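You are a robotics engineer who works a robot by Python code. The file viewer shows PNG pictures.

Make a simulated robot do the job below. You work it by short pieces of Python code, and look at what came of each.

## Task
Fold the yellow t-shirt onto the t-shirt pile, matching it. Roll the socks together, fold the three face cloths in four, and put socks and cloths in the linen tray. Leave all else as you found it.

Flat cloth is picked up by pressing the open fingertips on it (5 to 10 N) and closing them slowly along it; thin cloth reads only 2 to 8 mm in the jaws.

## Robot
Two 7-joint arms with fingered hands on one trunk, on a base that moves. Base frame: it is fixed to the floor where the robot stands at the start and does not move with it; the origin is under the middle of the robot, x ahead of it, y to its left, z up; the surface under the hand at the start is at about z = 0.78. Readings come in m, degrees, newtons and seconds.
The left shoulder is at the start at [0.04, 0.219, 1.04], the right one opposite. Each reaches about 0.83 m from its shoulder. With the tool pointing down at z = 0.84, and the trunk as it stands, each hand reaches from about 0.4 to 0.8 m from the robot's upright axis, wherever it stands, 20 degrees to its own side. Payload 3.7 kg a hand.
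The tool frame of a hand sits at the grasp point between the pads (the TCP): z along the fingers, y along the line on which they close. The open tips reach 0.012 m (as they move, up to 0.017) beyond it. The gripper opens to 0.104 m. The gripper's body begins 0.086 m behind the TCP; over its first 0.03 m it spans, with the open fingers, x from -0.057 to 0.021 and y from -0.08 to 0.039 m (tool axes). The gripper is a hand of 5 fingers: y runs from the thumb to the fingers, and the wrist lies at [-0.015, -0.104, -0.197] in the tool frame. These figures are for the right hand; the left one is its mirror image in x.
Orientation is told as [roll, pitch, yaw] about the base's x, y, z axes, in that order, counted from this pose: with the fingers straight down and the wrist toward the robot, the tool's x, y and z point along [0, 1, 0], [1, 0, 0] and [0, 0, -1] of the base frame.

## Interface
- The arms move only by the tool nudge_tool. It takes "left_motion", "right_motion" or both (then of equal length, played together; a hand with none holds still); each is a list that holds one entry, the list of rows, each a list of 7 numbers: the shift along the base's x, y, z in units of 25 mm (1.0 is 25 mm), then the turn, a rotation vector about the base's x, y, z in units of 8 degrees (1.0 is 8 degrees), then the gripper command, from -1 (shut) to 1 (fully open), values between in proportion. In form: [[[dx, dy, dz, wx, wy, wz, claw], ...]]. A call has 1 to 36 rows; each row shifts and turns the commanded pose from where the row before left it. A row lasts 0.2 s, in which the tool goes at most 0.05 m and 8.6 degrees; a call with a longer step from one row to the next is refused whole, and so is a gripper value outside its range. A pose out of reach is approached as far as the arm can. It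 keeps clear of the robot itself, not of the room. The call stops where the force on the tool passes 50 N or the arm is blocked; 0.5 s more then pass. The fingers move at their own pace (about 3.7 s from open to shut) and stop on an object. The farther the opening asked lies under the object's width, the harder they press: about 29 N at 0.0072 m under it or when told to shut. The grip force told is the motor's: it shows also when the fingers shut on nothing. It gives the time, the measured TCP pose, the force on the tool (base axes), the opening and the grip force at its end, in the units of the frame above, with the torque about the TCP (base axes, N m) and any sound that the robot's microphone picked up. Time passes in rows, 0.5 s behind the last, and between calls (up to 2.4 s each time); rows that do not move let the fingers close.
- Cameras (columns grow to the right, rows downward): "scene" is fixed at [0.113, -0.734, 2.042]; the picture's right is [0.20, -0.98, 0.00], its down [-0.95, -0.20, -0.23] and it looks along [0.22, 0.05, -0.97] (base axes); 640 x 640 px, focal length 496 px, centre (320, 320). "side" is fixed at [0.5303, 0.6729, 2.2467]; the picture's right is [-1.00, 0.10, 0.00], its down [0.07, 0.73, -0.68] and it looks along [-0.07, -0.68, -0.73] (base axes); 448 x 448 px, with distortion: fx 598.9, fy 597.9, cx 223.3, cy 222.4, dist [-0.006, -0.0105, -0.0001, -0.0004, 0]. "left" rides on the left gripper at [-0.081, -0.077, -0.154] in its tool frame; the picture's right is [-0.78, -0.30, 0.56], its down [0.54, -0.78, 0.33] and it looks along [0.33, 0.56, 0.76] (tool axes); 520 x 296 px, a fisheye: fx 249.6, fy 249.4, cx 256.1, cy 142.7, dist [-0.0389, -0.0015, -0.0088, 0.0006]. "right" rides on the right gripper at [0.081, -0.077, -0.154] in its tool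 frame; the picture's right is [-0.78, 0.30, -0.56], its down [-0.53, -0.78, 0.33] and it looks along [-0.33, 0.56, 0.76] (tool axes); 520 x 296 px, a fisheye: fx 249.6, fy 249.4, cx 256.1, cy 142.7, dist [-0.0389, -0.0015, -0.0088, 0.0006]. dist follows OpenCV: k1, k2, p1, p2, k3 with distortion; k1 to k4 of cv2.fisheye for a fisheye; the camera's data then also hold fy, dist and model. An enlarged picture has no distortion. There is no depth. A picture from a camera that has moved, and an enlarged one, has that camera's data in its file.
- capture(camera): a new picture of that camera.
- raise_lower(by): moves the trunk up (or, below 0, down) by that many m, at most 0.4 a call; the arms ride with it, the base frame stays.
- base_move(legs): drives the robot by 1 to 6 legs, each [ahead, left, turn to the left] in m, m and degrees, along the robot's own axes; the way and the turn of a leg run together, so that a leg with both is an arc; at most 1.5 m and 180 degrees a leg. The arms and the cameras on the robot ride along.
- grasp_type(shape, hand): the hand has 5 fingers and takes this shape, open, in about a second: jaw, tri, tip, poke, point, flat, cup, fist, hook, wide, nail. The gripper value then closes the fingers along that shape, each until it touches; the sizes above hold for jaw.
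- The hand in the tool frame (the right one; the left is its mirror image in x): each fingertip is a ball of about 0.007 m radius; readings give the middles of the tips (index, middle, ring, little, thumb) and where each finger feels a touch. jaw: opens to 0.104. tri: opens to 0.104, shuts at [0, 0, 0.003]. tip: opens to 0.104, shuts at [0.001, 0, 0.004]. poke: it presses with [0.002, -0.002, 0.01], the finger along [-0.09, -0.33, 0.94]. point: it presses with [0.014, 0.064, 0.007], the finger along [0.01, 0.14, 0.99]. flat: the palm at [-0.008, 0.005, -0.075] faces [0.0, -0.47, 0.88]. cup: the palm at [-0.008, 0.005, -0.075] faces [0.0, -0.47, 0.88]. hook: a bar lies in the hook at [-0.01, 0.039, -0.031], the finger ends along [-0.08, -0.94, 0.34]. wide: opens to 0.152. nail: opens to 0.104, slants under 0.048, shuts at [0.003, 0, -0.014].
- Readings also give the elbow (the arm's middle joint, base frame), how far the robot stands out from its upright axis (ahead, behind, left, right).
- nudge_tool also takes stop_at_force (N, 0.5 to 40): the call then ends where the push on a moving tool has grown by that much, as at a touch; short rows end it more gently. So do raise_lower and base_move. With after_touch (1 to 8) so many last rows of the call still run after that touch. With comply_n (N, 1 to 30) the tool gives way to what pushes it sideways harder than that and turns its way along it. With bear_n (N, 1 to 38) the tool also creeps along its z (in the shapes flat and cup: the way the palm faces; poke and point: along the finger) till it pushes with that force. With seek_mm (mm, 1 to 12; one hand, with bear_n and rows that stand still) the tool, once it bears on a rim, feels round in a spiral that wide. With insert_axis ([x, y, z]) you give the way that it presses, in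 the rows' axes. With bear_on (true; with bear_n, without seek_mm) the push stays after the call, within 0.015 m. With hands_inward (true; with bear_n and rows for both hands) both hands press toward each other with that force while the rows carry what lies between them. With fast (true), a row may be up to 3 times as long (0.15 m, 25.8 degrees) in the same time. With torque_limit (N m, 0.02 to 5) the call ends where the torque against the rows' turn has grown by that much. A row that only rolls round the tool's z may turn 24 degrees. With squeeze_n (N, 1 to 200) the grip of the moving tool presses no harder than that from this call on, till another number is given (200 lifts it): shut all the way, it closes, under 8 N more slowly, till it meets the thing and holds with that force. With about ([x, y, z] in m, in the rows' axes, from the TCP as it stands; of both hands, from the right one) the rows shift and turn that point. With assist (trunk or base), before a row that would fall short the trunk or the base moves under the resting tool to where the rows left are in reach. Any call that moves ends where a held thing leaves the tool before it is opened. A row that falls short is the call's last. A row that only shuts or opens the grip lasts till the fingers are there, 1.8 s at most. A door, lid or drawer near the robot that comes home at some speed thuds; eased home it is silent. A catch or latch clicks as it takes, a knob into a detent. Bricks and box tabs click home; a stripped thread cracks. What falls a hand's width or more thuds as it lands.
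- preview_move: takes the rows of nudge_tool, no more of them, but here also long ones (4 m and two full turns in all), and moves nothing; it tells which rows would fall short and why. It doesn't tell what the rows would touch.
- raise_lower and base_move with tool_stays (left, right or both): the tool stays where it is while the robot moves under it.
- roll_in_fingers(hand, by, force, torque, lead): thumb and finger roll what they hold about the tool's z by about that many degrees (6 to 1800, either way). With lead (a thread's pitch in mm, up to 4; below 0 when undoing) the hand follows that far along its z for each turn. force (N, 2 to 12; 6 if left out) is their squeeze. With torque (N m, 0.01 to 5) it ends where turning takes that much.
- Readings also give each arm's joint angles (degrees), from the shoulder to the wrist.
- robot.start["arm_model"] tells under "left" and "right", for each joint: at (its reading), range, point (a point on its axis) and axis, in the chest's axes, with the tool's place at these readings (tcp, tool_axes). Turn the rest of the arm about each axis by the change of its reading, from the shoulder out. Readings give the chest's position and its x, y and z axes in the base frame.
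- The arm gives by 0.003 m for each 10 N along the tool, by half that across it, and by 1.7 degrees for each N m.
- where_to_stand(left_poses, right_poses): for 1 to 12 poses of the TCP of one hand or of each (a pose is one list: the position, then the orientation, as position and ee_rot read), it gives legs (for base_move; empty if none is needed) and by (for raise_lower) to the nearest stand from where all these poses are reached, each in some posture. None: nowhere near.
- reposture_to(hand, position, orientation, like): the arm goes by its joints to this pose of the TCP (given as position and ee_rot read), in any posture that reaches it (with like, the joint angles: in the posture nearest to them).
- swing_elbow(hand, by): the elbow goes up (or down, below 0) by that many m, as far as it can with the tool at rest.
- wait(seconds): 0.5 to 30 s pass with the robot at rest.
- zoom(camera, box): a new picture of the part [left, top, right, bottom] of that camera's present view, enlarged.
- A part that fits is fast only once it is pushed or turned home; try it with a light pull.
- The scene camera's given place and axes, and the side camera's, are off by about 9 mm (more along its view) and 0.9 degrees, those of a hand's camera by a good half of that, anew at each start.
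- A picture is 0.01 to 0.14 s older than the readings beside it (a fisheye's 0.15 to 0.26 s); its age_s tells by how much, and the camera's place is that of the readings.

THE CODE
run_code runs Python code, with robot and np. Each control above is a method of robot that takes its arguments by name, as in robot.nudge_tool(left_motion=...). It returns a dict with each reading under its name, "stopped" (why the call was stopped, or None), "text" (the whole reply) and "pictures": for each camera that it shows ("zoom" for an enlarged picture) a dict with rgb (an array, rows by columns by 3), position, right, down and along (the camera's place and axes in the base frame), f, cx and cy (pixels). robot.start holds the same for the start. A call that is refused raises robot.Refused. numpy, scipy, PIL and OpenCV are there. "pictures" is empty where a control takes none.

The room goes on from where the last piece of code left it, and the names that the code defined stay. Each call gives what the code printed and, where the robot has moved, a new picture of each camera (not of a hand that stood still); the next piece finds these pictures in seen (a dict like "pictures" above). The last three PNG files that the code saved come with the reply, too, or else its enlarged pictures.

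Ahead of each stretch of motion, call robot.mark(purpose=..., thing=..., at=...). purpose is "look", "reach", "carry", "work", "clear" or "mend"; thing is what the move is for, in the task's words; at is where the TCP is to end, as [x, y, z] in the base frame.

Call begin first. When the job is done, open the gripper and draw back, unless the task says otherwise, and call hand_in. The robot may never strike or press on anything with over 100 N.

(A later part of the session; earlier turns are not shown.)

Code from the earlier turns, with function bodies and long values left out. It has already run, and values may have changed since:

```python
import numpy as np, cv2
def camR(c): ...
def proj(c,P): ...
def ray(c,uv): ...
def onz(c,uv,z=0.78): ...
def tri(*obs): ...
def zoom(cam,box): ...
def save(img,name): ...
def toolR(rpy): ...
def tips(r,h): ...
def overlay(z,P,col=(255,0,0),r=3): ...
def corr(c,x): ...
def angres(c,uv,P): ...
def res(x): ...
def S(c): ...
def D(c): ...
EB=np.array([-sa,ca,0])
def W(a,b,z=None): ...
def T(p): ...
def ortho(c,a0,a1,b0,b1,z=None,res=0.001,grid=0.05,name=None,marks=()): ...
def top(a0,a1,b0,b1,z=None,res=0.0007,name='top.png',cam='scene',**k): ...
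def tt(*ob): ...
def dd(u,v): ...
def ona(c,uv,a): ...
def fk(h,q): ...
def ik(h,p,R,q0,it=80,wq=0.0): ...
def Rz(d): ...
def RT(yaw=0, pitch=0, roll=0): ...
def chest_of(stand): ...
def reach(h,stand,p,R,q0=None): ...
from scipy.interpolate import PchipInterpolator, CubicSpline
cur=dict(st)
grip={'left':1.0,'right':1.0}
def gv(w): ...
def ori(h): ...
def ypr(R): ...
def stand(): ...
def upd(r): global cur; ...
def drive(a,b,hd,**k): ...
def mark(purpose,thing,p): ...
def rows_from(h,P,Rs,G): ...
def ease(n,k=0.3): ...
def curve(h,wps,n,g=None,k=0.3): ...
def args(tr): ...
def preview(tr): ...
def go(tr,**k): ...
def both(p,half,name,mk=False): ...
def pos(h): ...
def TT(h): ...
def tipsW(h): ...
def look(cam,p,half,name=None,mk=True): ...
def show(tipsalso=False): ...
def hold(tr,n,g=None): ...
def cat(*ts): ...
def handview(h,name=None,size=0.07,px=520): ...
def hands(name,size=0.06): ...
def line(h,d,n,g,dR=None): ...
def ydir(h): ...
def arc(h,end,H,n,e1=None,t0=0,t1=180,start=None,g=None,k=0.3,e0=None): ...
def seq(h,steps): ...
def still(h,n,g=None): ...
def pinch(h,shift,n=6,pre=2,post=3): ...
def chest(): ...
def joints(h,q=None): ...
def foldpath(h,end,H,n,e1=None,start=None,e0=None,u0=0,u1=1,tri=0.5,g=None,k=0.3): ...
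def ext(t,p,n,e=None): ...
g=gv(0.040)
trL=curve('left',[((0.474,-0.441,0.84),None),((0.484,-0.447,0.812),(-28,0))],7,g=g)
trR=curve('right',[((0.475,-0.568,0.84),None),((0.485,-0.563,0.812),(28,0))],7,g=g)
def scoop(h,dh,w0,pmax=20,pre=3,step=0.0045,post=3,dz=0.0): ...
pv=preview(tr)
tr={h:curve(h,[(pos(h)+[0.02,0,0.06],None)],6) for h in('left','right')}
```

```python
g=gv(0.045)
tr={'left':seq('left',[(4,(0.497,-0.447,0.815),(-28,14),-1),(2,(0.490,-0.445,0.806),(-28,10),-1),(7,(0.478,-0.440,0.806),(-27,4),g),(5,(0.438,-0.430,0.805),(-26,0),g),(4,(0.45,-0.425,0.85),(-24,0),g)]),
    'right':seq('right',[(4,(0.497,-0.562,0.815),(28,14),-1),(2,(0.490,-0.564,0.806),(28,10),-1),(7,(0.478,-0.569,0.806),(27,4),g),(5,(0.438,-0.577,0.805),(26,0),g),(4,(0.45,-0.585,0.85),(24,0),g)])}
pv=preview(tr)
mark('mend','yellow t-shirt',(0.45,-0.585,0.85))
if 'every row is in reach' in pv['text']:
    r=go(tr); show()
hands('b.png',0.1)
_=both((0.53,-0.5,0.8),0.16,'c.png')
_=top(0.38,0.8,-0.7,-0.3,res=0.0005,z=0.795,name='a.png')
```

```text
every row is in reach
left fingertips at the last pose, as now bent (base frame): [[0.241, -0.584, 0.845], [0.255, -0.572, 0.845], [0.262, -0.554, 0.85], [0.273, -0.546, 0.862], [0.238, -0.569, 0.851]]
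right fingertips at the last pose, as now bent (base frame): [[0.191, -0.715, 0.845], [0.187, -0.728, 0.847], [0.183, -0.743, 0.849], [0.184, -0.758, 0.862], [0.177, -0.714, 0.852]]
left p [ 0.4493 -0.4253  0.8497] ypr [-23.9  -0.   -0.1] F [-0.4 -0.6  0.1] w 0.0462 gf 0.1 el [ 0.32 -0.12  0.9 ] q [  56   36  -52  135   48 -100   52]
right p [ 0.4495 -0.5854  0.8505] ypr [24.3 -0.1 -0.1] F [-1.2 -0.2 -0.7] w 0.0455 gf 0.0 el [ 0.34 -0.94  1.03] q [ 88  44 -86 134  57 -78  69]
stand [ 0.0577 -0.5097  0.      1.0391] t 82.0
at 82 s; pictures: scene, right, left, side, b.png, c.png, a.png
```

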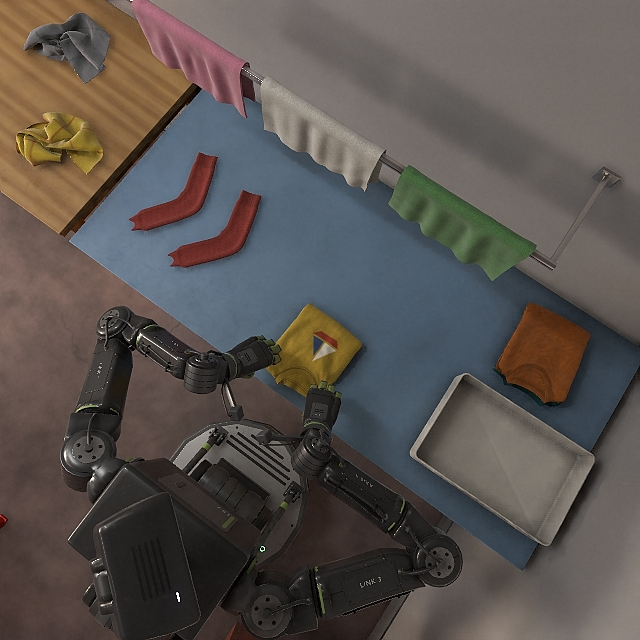

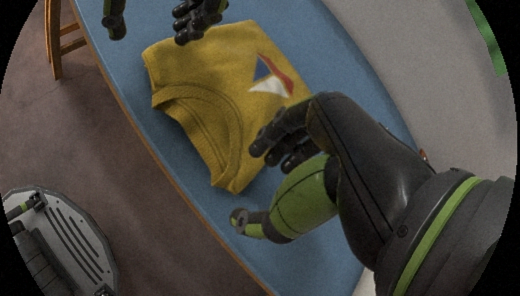

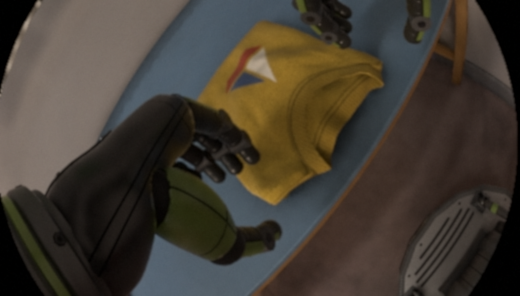

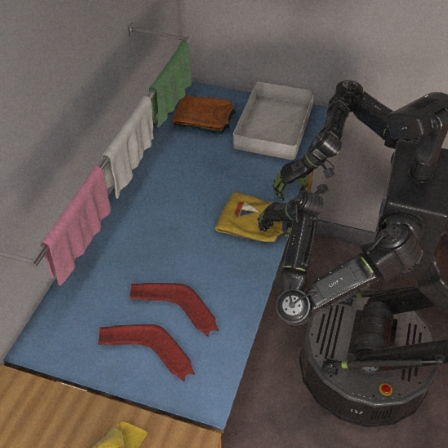

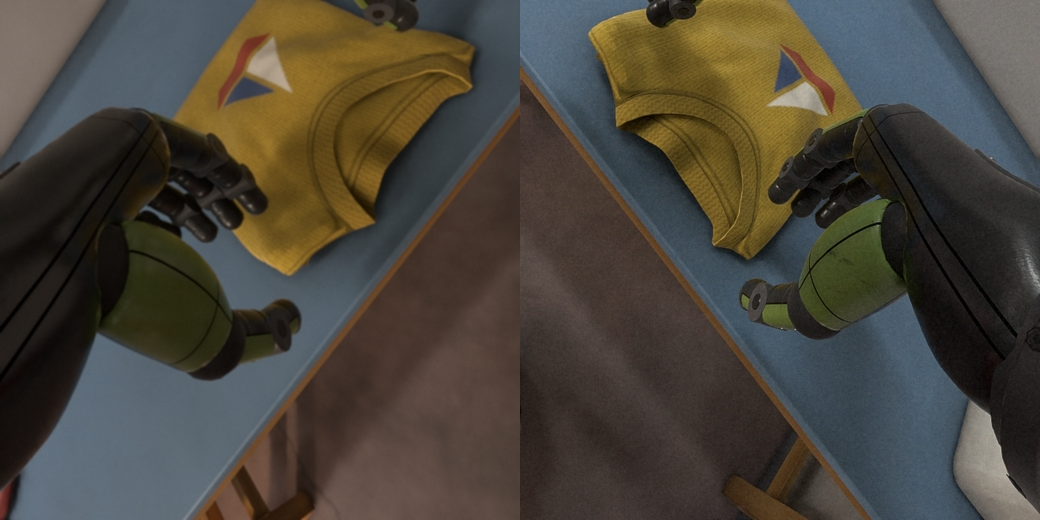

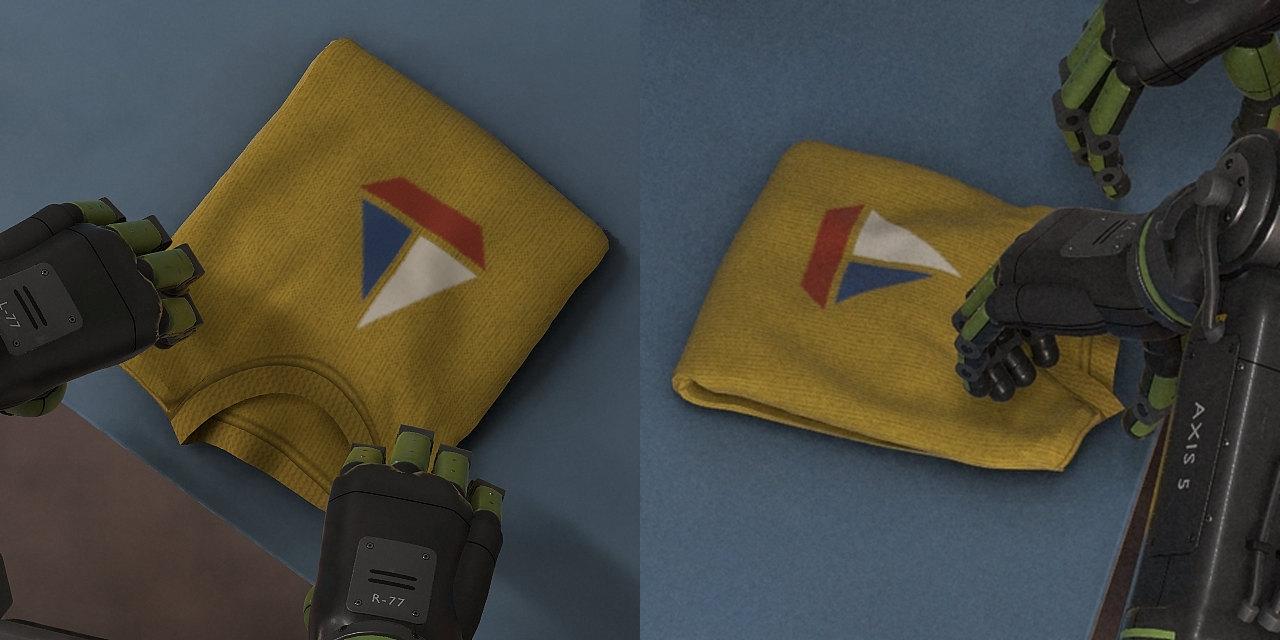

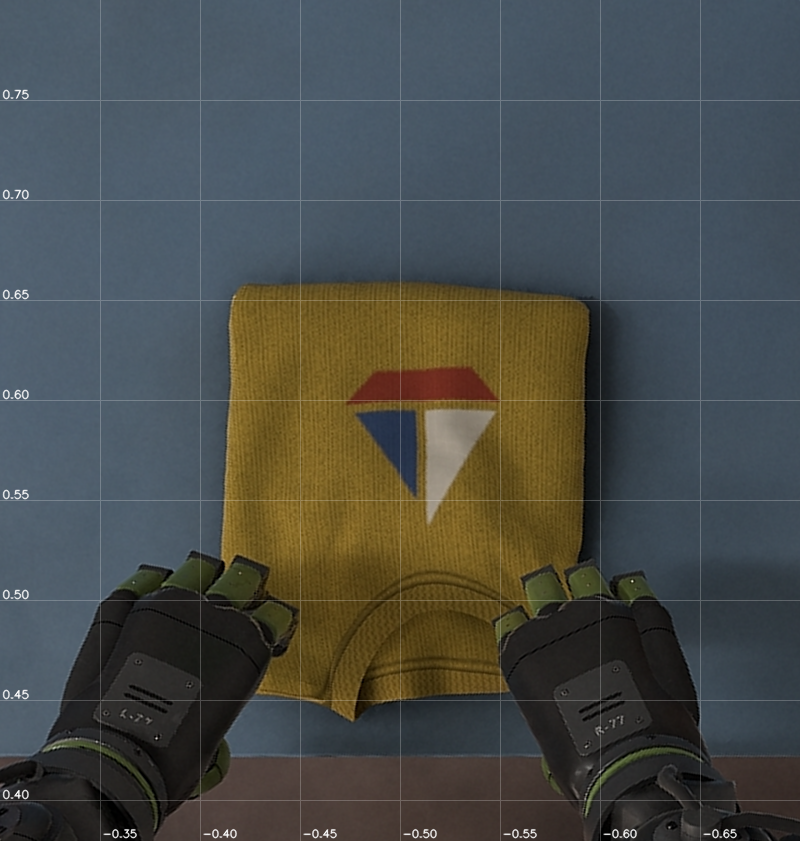

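```python
g=gv(0.052)
trL=curve('left',[((0.53,-0.438,0.845),None),((0.555,-0.443,0.812),(-28,0))],8,g=g)
trR=curve('right',[((0.53,-0.565,0.845),None),((0.555,-0.558,0.812),(28,0))],8,g=g)
pv=preview({'left':trL,'right':trR})
mark('carry','yellow t-shirt',(0.47,-0.558,0.80))
if 'every row is in reach' in pv['text']:
    r=go({'left':trL,'right':trR})
    def slide(h,d,n,pre):
        p=pos(h); R=ori(h); s=np.r_[np.zeros(pre),ease(n)]
        return p+np.outer(s,d),[R]*len(s),[grip[h]]*len(s)
    r=go({h:slide(h,[-0.04,0,0],6,6) for h in('left','right')},bear_n=4); show()
hands('b.png',0.1)
_=both((0.51,-0.5,0.8),0.16,'c.png')
_=top(0.33,0.75,-0.7,-0.3,res=0.0005,z=0.795,name='a.png')
```

```text
every row is in reach
left fingertips at the last pose, as now bent (base frame): [[0.342, -0.654, 0.808], [0.356, -0.645, 0.808], [0.369, -0.634, 0.812], [0.381, -0.627, 0.824], [0.309, -0.604, 0.809]]
right fingertips at the last pose, as now bent (base frame): [[0.311, -0.725, 0.808], [0.314, -0.742, 0.808], [0.315, -0.758, 0.811], [0.318, -0.772, 0.824], [0.252, -0.735, 0.808]]
left p [ 0.5151 -0.4427  0.8   ] ypr [-28.1   0.1  -0.1] F [ 0.3 -0.9  2.7] w 0.0519 gf 0.1 el [ 0.32 -0.13  0.88] q [ 53  33 -55 119  43 -86  39]
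right p [ 0.5166 -0.557   0.8006] ypr [27.5  0.4 -0.2] F [ 0.7 -0.   4.2] w 0.0521 gf 0.1 el [ 0.36 -0.91  1.  ] q [ 82  37 -89 118  51 -69  59]
stand [ 0.0577 -0.5097  0.      1.0381] t 87.0
at 88 s; pictures: scene, right, left, side, b.png, c.png, a.png
```

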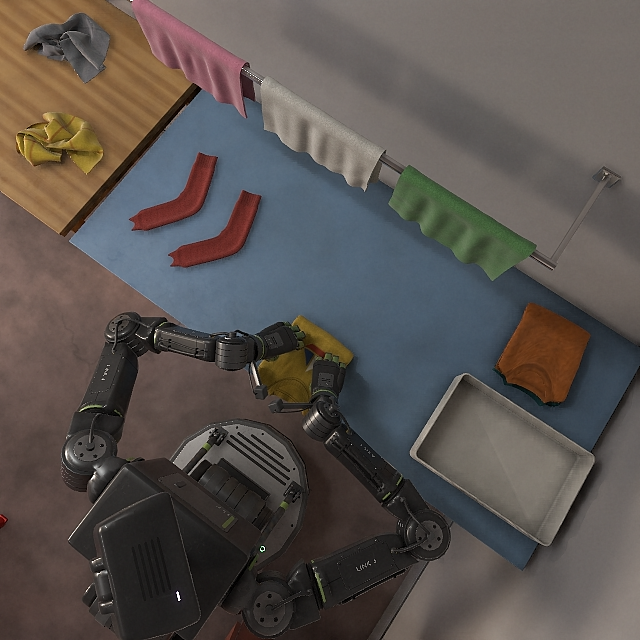

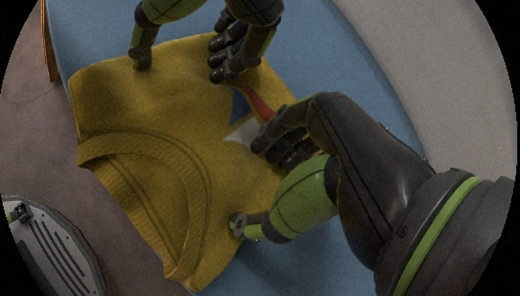

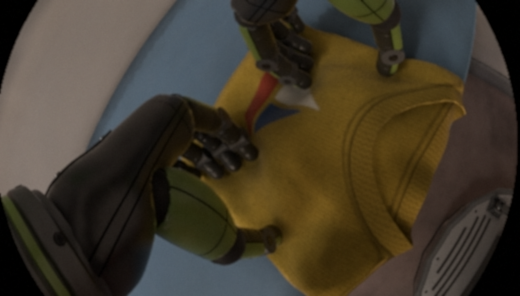

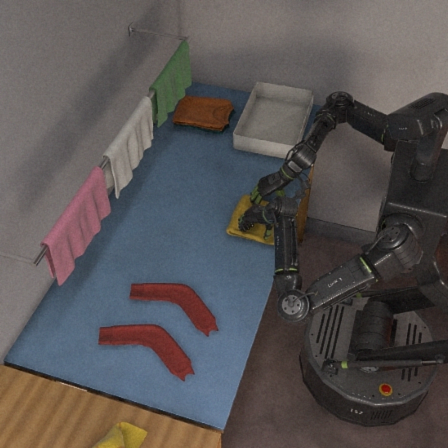

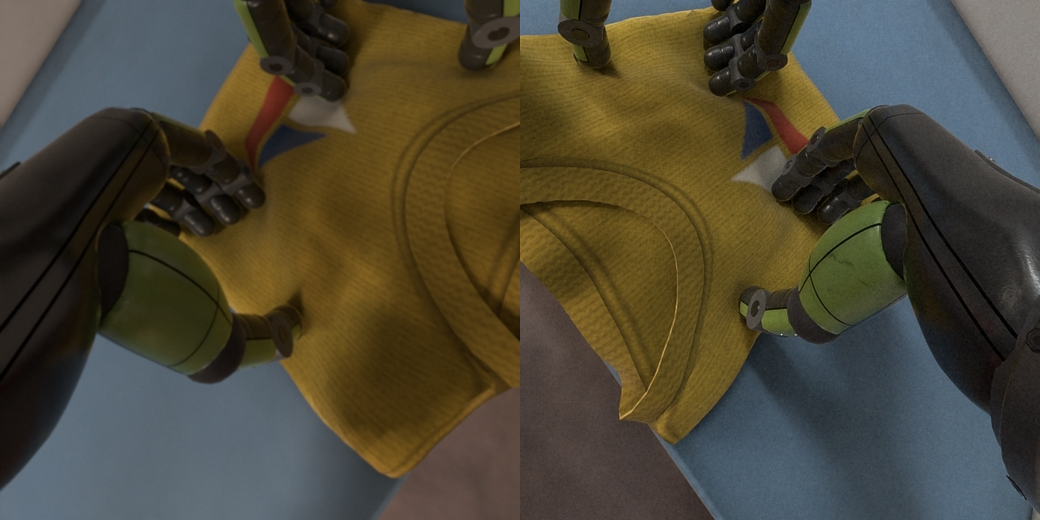

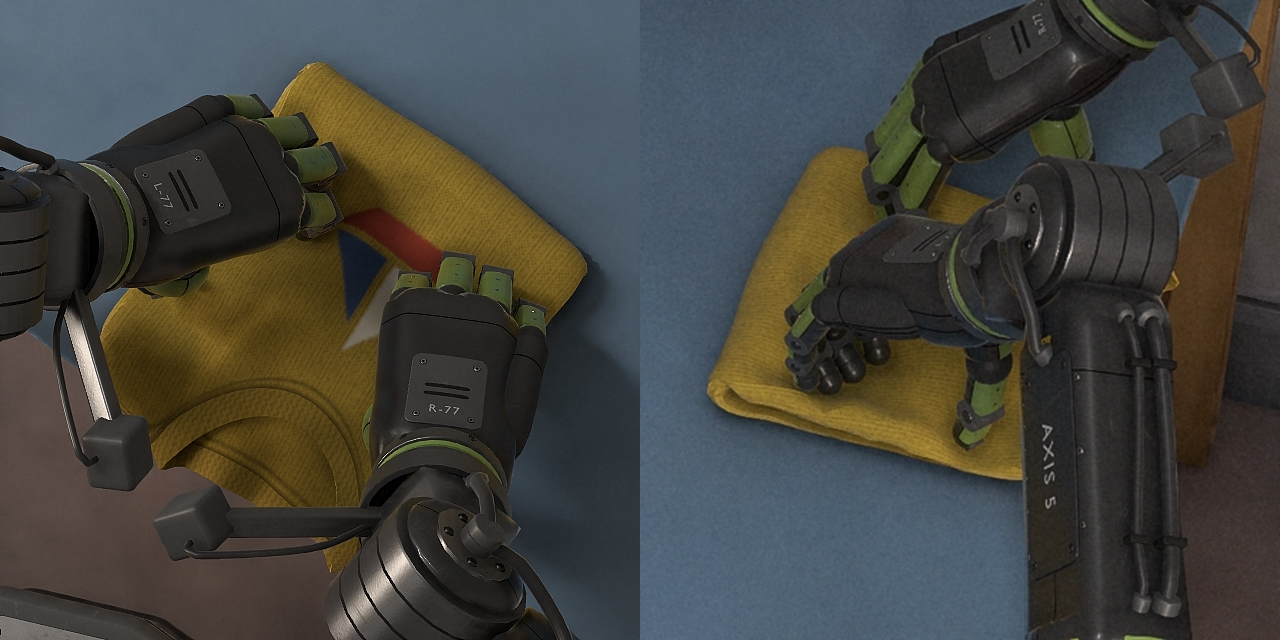

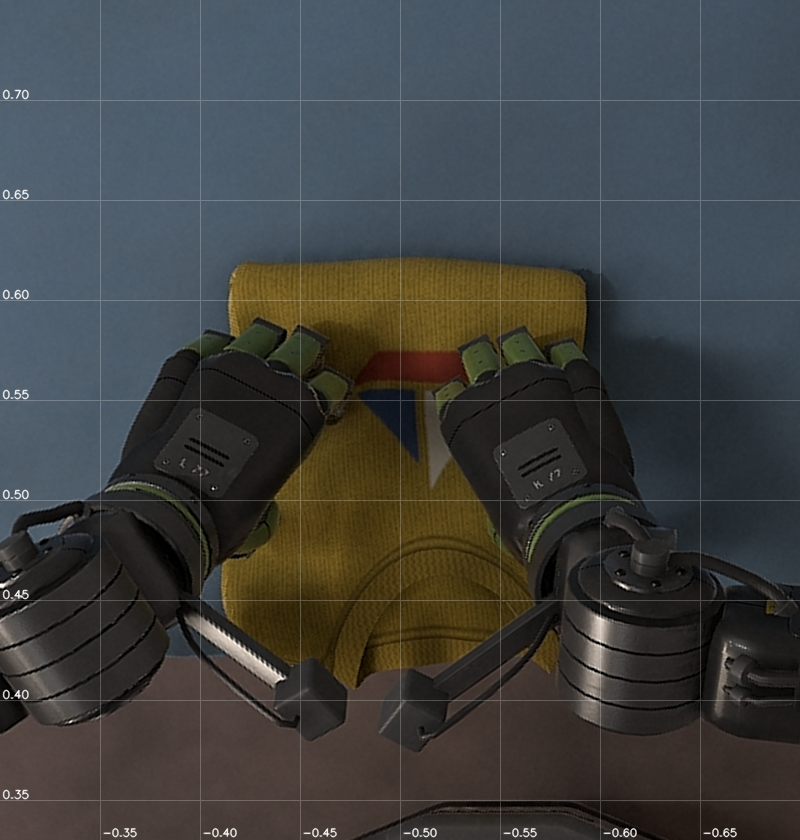

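```python
r=go({h:slide(h,[-0.047,0,0],7,0) for h in('left','right')},bear_n=4); show()
g=gv(0.07)
trL=curve('left',[((0.462,-0.44,0.835),None),((0.43,-0.425,0.86),(-30,8))],7,g=g)
trR=curve('right',[((0.462,-0.56,0.835),None),((0.43,-0.575,0.86),(30,8))],7,g=g)
pv=preview({'left':trL,'right':trR})
if 'every row is in reach' in pv['text']:
    r=go({'left':trL,'right':trR}); show()
r=upd(robot.base_move(legs=[[-0.11,0.0,0]])); show()
hands('b.png',0.13)
_=both((0.44,-0.5,0.79),0.16,'c.png')
_=top(0.3,0.7,-0.7,-0.3,res=0.0005,z=0.79,name='a.png')
```

```text
left p [ 0.4683 -0.4427  0.7996] ypr [-28.1   0.2  -0.1] F [ 1.  -0.5  3.7] w 0.0517 gf 0.1 el [ 0.31 -0.12  0.88] q [ 50  35 -55 129  41 -90  45]
right p [ 0.4691 -0.5573  0.8   ] ypr [27.5  0.2 -0.3] F [0.1 0.1 3.2] w 0.0526 gf 0.0 el [ 0.35 -0.91  1.  ] q [ 81  39 -89 128  48 -74  66]
stand [ 0.0577 -0.5097  0.      1.0381] t 89.7
every row is in reach
left fingertips at the last pose, as now bent (base frame): [[0.236, -0.593, 0.859], [0.249, -0.583, 0.858], [0.263, -0.572, 0.863], [0.274, -0.563, 0.875], [0.2, -0.535, 0.851]]
right fingertips at the last pose, as now bent (base frame): [[0.191, -0.69, 0.859], [0.194, -0.706, 0.86], [0.197, -0.722, 0.863], [0.199, -0.737, 0.875], [0.127, -0.703, 0.85]]
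left p [ 0.4296 -0.4251  0.8583] ypr [-29.9   7.8   0.1] F [-0.3 -0.3  0.2] w 0.0682 gf 0.1 el [ 0.3 -0.1  0.9] q [ 51  41 -49 144  44 -93  48]
right p [ 0.429  -0.5757  0.858 ] ypr [30.3  7.9  0.4] F [-1.3 -0.1 -0.6] w 0.0695 gf 0.0 el [ 0.32 -0.95  1.02] q [ 84  48 -84 142  47 -75  69]
stand [ 0.0577 -0.5097  0.      1.0424] t 91.7
left p [ 0.3178 -0.4257  0.8583] ypr [-30.1   7.8   0.1] F [-0.3 -0.3  0.6] w 0.0682 gf 0.1 el [ 0.19 -0.1   0.9 ] q [ 51  41 -49 143  44 -93  48]
right p [ 0.3164 -0.5761  0.8582] ypr [30.2  7.9  0.3] F [-1.3 -0.1 -0.8] w 0.0695 gf 0.0 el [ 0.21 -0.95  1.02] q [ 84  47 -84 142  47 -75  69]
stand [-0.0533 -0.5155 -0.1     1.0424] t 93.5
at 94 s; pictures: scene, right, left, side, b.png, c.png, a.png
```

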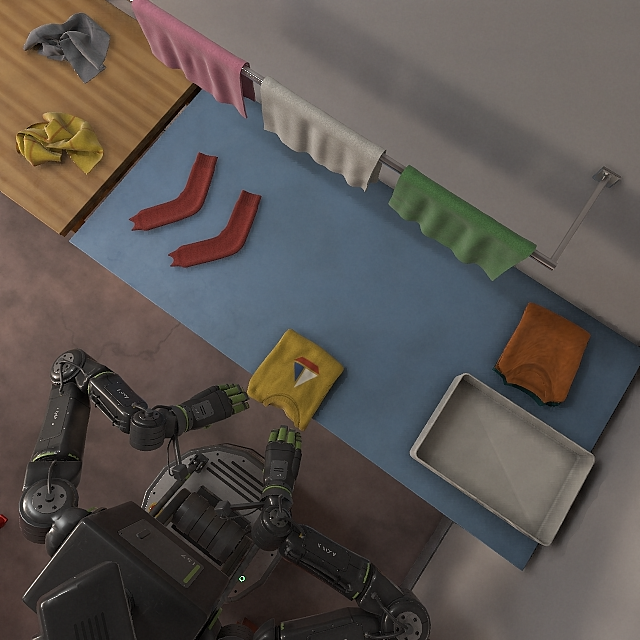

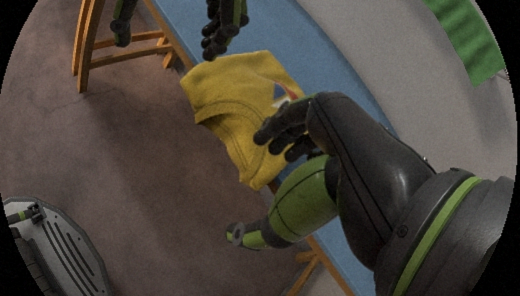

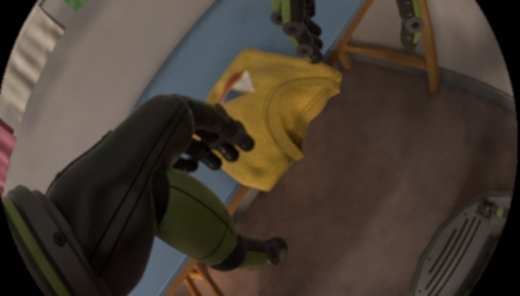

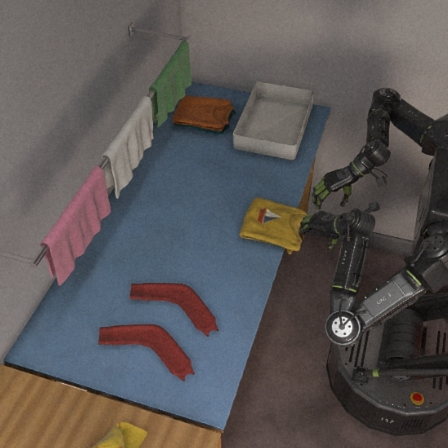

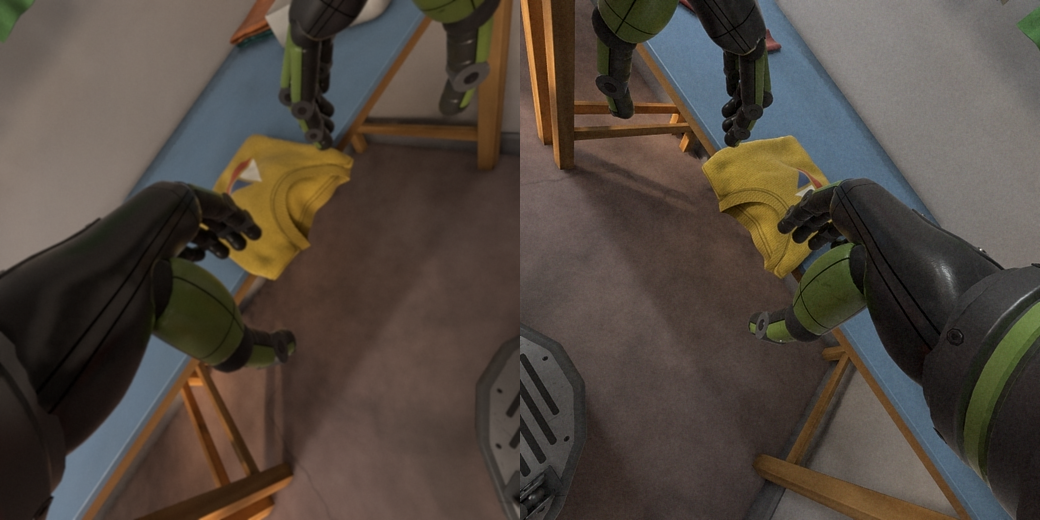

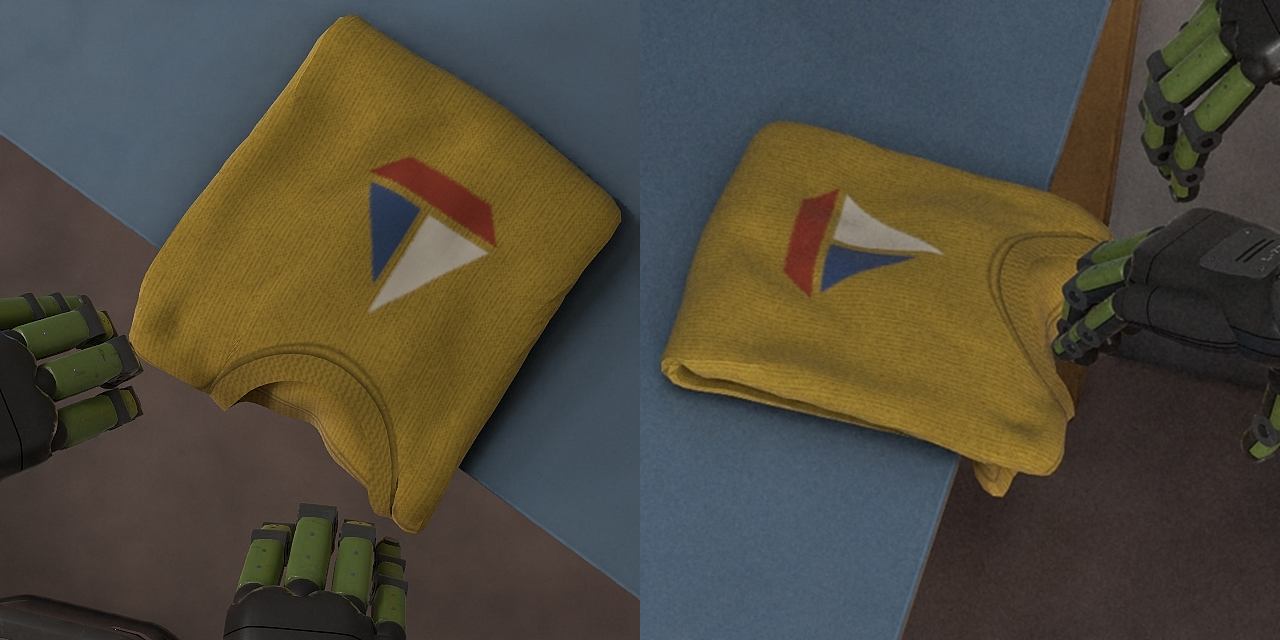

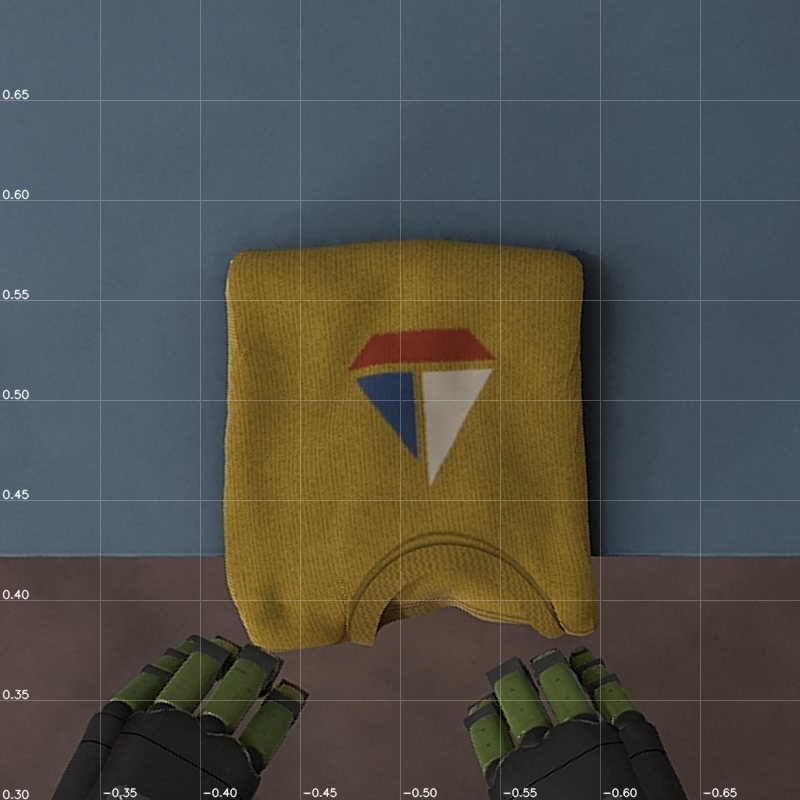

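```python
za_,zb_=_ if isinstance(_,tuple) else (None,None)
zs_,im=look('side',(0.44,-0.5,0.79),0.16,mk=False)
def onb(c,uv,b):
    d=ray(c,uv); t=(b-c['position']@EB)/(d@EB); return T(c['position']+t*d)
for b in(-0.42,-0.43,-0.44): print(onb(zs_,(358*.7,495*.7),b),onb(zs_,(405*.7,474*.7),b+0.005))
g=gv(0.085)
trL=curve('left',[((0.335,-0.44,0.815),(-24,45)),((0.375,-0.445,0.772),(-16,82))],14,g=g)
trR=curve('right',[((0.335,-0.565,0.815),(24,45)),((0.375,-0.562,0.772),(16,82))],14,g=g)
pv=preview({'left':ext(trL,(0.408,-0.448,0.775),3),'right':ext(trR,(0.408,-0.562,0.775),3)})
for h,t in(('left',trL),('right',trR)):
    c,Rc=chest(); q=cur[h+'_joint angles']
    for p,R in zip(t[0],t[1]): q,e=ik(h,Rc.T@(p-c),Rc.T@R,q)
    print(h,q.round(0),e,joints(h,q)[[3,5]])
```

```text
[ 0.401  -0.42    0.7602] [ 0.379  -0.415   0.7898]
[ 0.4025 -0.43    0.7482] [ 0.3802 -0.425   0.778 ]
[ 0.4039 -0.44    0.7363] [ 0.3815 -0.435   0.7662]
left hand would fall short: row 2, 3, 4, 5, 6, 7, 8, 9, 10, 11 (row 2: joint 4 at its end (1 is at the shoulder); short by 0.005 m and 4.0 degrees; another posture of the arm reaches the last pose; with assist the robot looks for a place from which the rows are in reach)
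right hand would fall short: row 2, 3, 4, 5, 6, 7, 8, 9, 10, 11 (row 2: joint 4 at its end (1 is at the shoulder); short by 0.004 m and 4.0 degrees; another posture of the arm reaches the last pose; with assist the robot looks for a place from which the rows are in reach)
left fingertips at the last pose, as now bent (base frame): [[0.195, -0.585, 0.816], [0.206, -0.572, 0.816], [0.213, -0.556, 0.817], [0.213, -0.537, 0.821], [0.188, -0.572, 0.731]]
right fingertips at the last pose, as now bent (base frame): [[0.157, -0.674, 0.816], [0.155, -0.691, 0.817], [0.149, -0.706, 0.818], [0.134, -0.721, 0.82], [0.143, -0.678, 0.732]]
left [-20.  -1. -15. 105.  -8.  33.   2.] 0.00017640959291324396 [[-0.1033 -0.2973  0.7382]
 [ 0.1772 -0.3727  0.6962]]
right [  42.   35. -108.  104.  -88.  -90.  120.] 0.00020502722629225944 [[ 0.1653 -0.8904  0.839 ]
 [ 0.1772 -0.6342  0.6962]]
at 94 s; pictures: scene, side, 217_zoom.png
```

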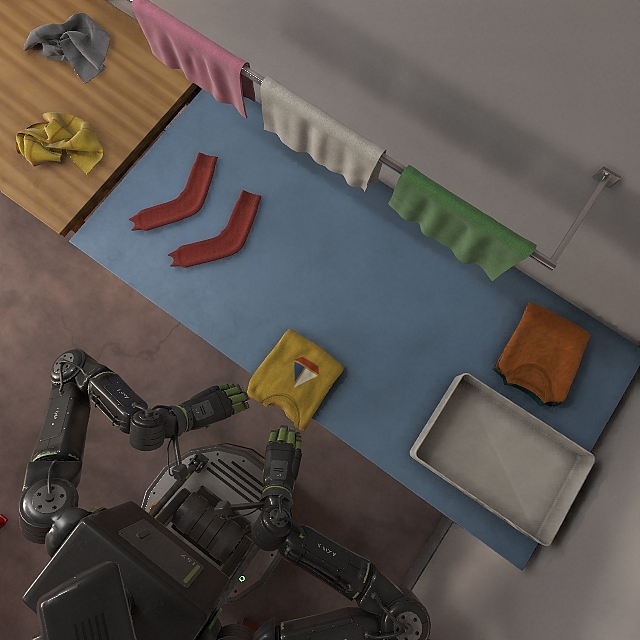

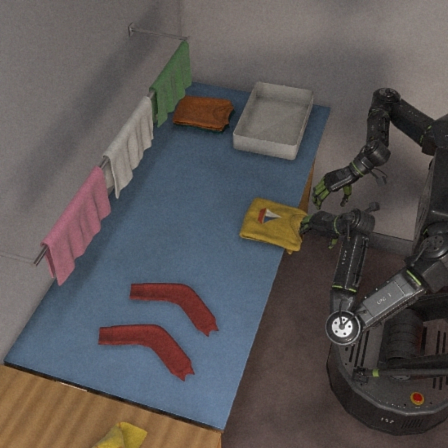

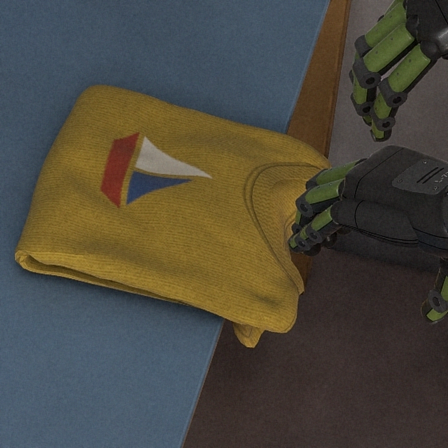

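```python
trL=curve('left',[((0.372,-0.435,0.838),(-27,25)),((0.385,-0.443,0.80),(-22,50)),((0.388,-0.447,0.772),(-16,82))],18,g=g,k=0.2)
trR=curve('right',[((0.372,-0.568,0.838),(27,25)),((0.385,-0.563,0.80),(22,50)),((0.388,-0.562,0.772),(16,82))],18,g=g,k=0.2)
pv=preview({'left':ext(trL,(0.408,-0.448,0.775),3),'right':ext(trR,(0.408,-0.562,0.775),3)})
mark('reach','yellow t-shirt',(0.408,-0.562,0.775))
if 'every row is in reach' in pv['text']:
    r=go({'left':trL,'right':trR}); show(True)
    hands('b.png',0.1)
    _=both((0.42,-0.5,0.78),0.14,'c.png',True)
```

```text
Traceback (most recent call last):
  File "code37", line 4, in <module>
    pv=preview({'left':ext(trL,(0.408,-0.448,0.775),3),'right':ext(trR,(0.408,-0.562,0.775),3)})
  File "code12", line 56, in preview
    r=robot.preview_move(**args(tr)); print(r['text']); return r
                           ~~~~^^^^
  File "code12", line 52, in args
    assert np.linalg.norm(a[:,:3],axis=1).max()<=2.0 and np.linalg.norm(a[:,3:6],axis=1).max()<=1.07,(h,np.linalg.norm(a[:,:3],axis=1).max(),np.linalg.norm(a[:,3:6],axis=1).max())
           ^^^^^^^^^^^^^^^^^^^^^^^^^^^^^^^^^^^^^^^^^^^^^^^^^^^^^^^^^^^^^^^^^^^^^^^^^^^^^^^^^^^^^^^^^
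AssertionError: ('left', np.float64(0.3690989085534972), np.float64(1.1193243435538032))
at 94 s; pictures: none, as the robot has not moved
```

```python
def curve(h,wps,n,g=None,k=0.3):
    """wps: list of (pos, (yaw,pitch,roll) or None); smooth path from the present pose, paced by way and turn"""
    P=np.array([pos(h)]+[np.array(w[0],float) for w in wps]); E=[ypr(ori(h))]+[None if w[1] is None else np.array(list(w[1])+[0]*(3-len(w[1])),float) for w in wps]
    d=np.maximum(np.linalg.norm(np.diff(P,axis=0),axis=1),1e-4); L=np.r_[0,np.cumsum(d)]
    ii=[i for i,e in enumerate(E) if e is not None]
    E=np.array([np.interp(L,L[ii],[E[i][j] for i in ii]) for j in range(3)]).T
    d=np.hypot(d,np.linalg.norm(np.diff(E,axis=0),axis=1)*0.004); L=np.r_[0,np.cumsum(d)]; L/=L[-1]
    s=ease(n,k); Ps=PchipInterpolator(L,P)(s); Es=PchipInterpolator(L,E)(s)
    G=[grip[h] if g is None else g]*n if not isinstance(g,(list,np.ndarray)) else list(g)
    return Ps,[RT(*e) for e in Es],G
trL=curve('left',[((0.372,-0.435,0.838),(-27,25)),((0.385,-0.443,0.80),(-22,50)),((0.388,-0.447,0.772),(-16,82))],17,g=g,k=0.2)
trR=curve('right',[((0.372,-0.568,0.838),(27,25)),((0.385,-0.563,0.80),(22,50)),((0.388,-0.562,0.772),(16,82))],17,g=g,k=0.2)
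pv=preview({'left':ext(trL,(0.408,-0.448,0.775),3),'right':ext(trR,(0.408,-0.562,0.775),3)})
mark('reach','yellow t-shirt',(0.408,-0.562,0.775))
if 'every row is in reach' in pv['text']:
    r=go({'left':trL,'right':trR}); show(True)
    hands('b.png',0.1)
    _=both((0.42,-0.5,0.78),0.14,'c.png',True)
```

```text
every row is in reach
left fingertips at the last pose, as now bent (base frame): [[0.195, -0.585, 0.816], [0.206, -0.572, 0.816], [0.213, -0.556, 0.816], [0.213, -0.537, 0.821], [0.188, -0.572, 0.731]]
right fingertips at the last pose, as now bent (base frame): [[0.156, -0.674, 0.816], [0.154, -0.691, 0.817], [0.148, -0.706, 0.817], [0.134, -0.72, 0.82], [0.143, -0.678, 0.732]]
left p [ 0.3867 -0.4472  0.7729] ypr [-16.2  82.3   0.3] F [0.8 1.3 1.5] w 0.0812 gf 0.1 el [-0.   -0.16  0.75] q [   0   27  -50  104 -122  -50  132]
   tips [[-0.0059, 0.0484, 0.0032], [0.0112, 0.0489, 0.0039], [0.0277, 0.0497, -0.0003], [0.0421, 0.0474, -0.0147], [-0.0003, -0.0501, 0.0025]]
right p [ 0.387  -0.5618  0.7722] ypr [14.7 82.   1.3] F [-0.9 -0.2 -1.4] w 0.0843 gf 0.0 el [ 0.13 -0.9   0.82] q [ 34  35 -95 103 -93 -80 121]
   tips [[0.0063, 0.0492, 0.004], [-0.0123, 0.0494, 0.0041], [-0.0268, 0.05, 0.0002], [-0.043, 0.0503, -0.0164], [0.0001, -0.0515, 0.0031]]
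stand [-0.0532 -0.5155 -0.1     1.0423] t 97.5
at 97 s; pictures: scene, right, left, side, b.png, c.png
```

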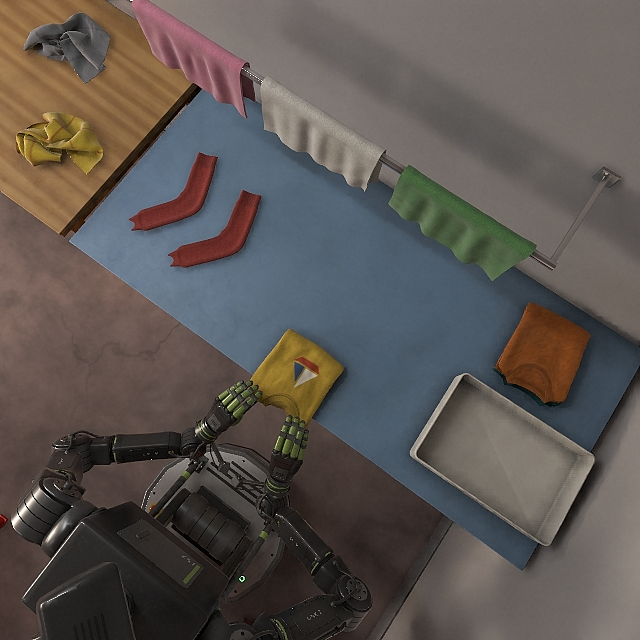

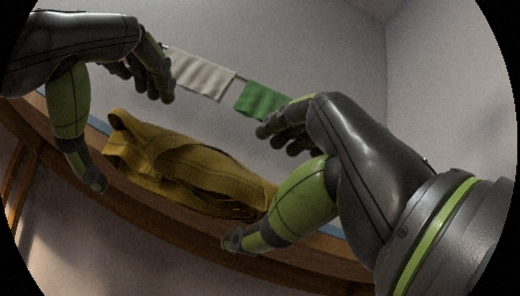

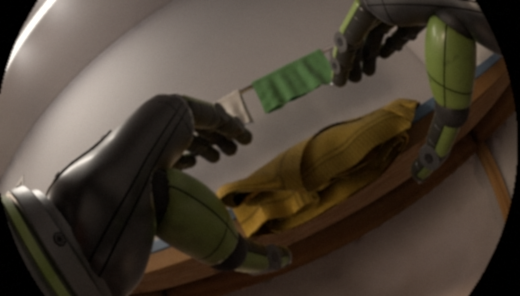

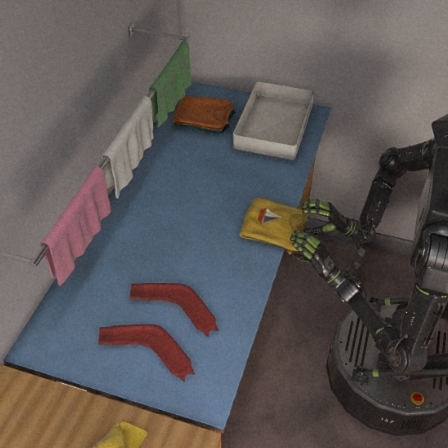

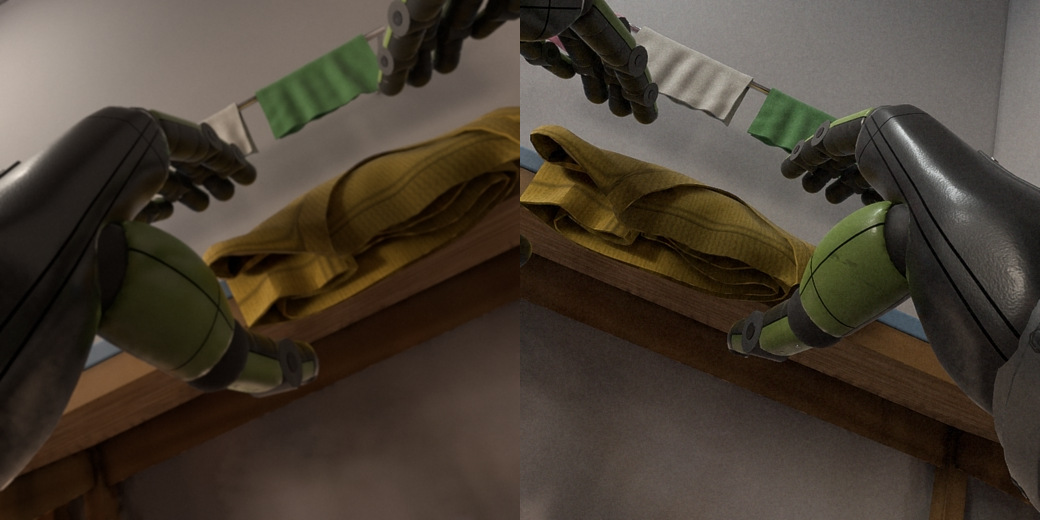

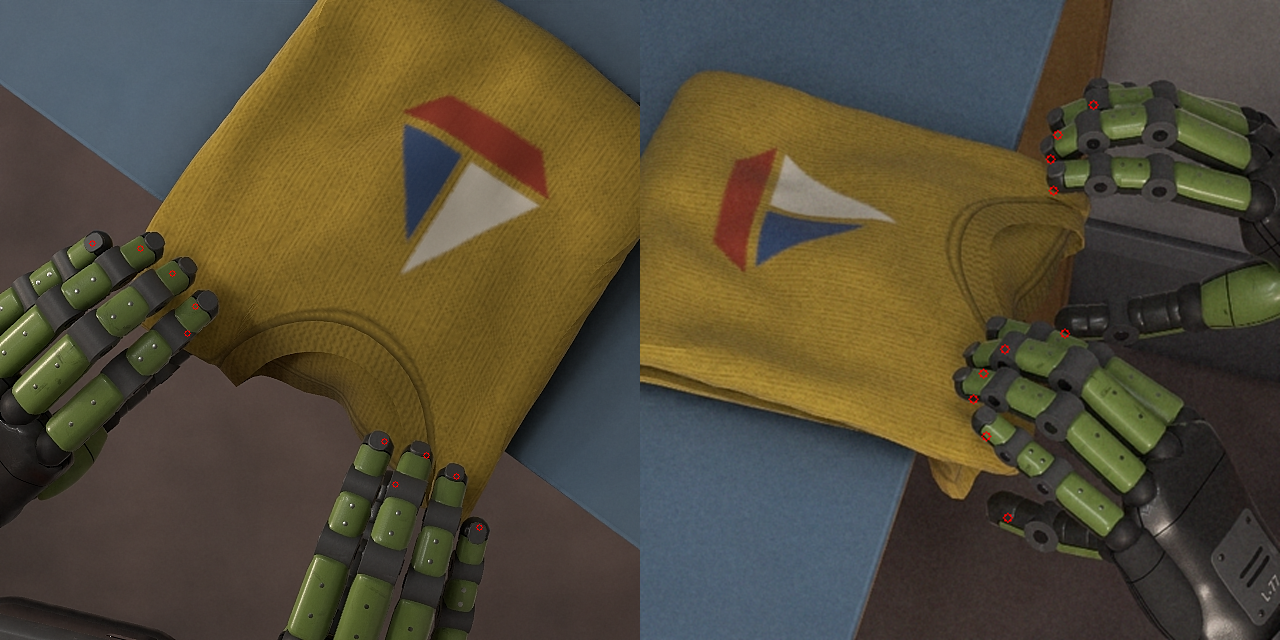

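```python
tr={'left':seq('left',[(3,(0.408,-0.448,0.773),(-16,84),grip['left']),(12,(0.408,-0.448,0.788),None,-1),(6,(0.408,-0.448,0.788),None,-1)]),
    'right':seq('right',[(3,(0.408,-0.564,0.773),(16,84),grip['right']),(12,(0.408,-0.564,0.788),None,-1),(6,(0.408,-0.564,0.788),None,-1)])}
r=go(tr); show(True)
hands('b.png',0.07)
_=both((0.42,-0.5,0.78),0.14,'c.png')
```

```text
left p [ 0.4082 -0.4485  0.7898] ypr [-17.2  84.2   1.3] F [0.1 1.3 6.3] w 0.0 gf 28.4 el [ 0.01 -0.17  0.75] q [   3   26  -48  102 -122  -48  134]
   tips [[-0.0052, 0.0027, 0.0036], [0.0115, 0.0033, 0.0053], [0.0277, 0.0018, 0.0003], [0.0431, 0.0014, -0.0133], [-0.0012, -0.0163, 0.0016]]
right p [ 0.4084 -0.5637  0.788 ] ypr [15.  83.9  0.8] F [-1.  -0.3 -0.8] w 0.0 gf 29.7 el [ 0.14 -0.9   0.82] q [ 36  35 -93 102 -92 -78 123]
   tips [[0.0078, 0.003, 0.004], [-0.0064, 0.0037, 0.0053], [-0.0275, 0.0004, -0.0011], [-0.0435, 0.0395, -0.0108], [0.0016, -0.0126, 0.0027]]
stand [-0.0531 -0.5155 -0.1     1.0427] t 102.8
at 103 s; pictures: scene, right, left, side, b.png, c.png
```

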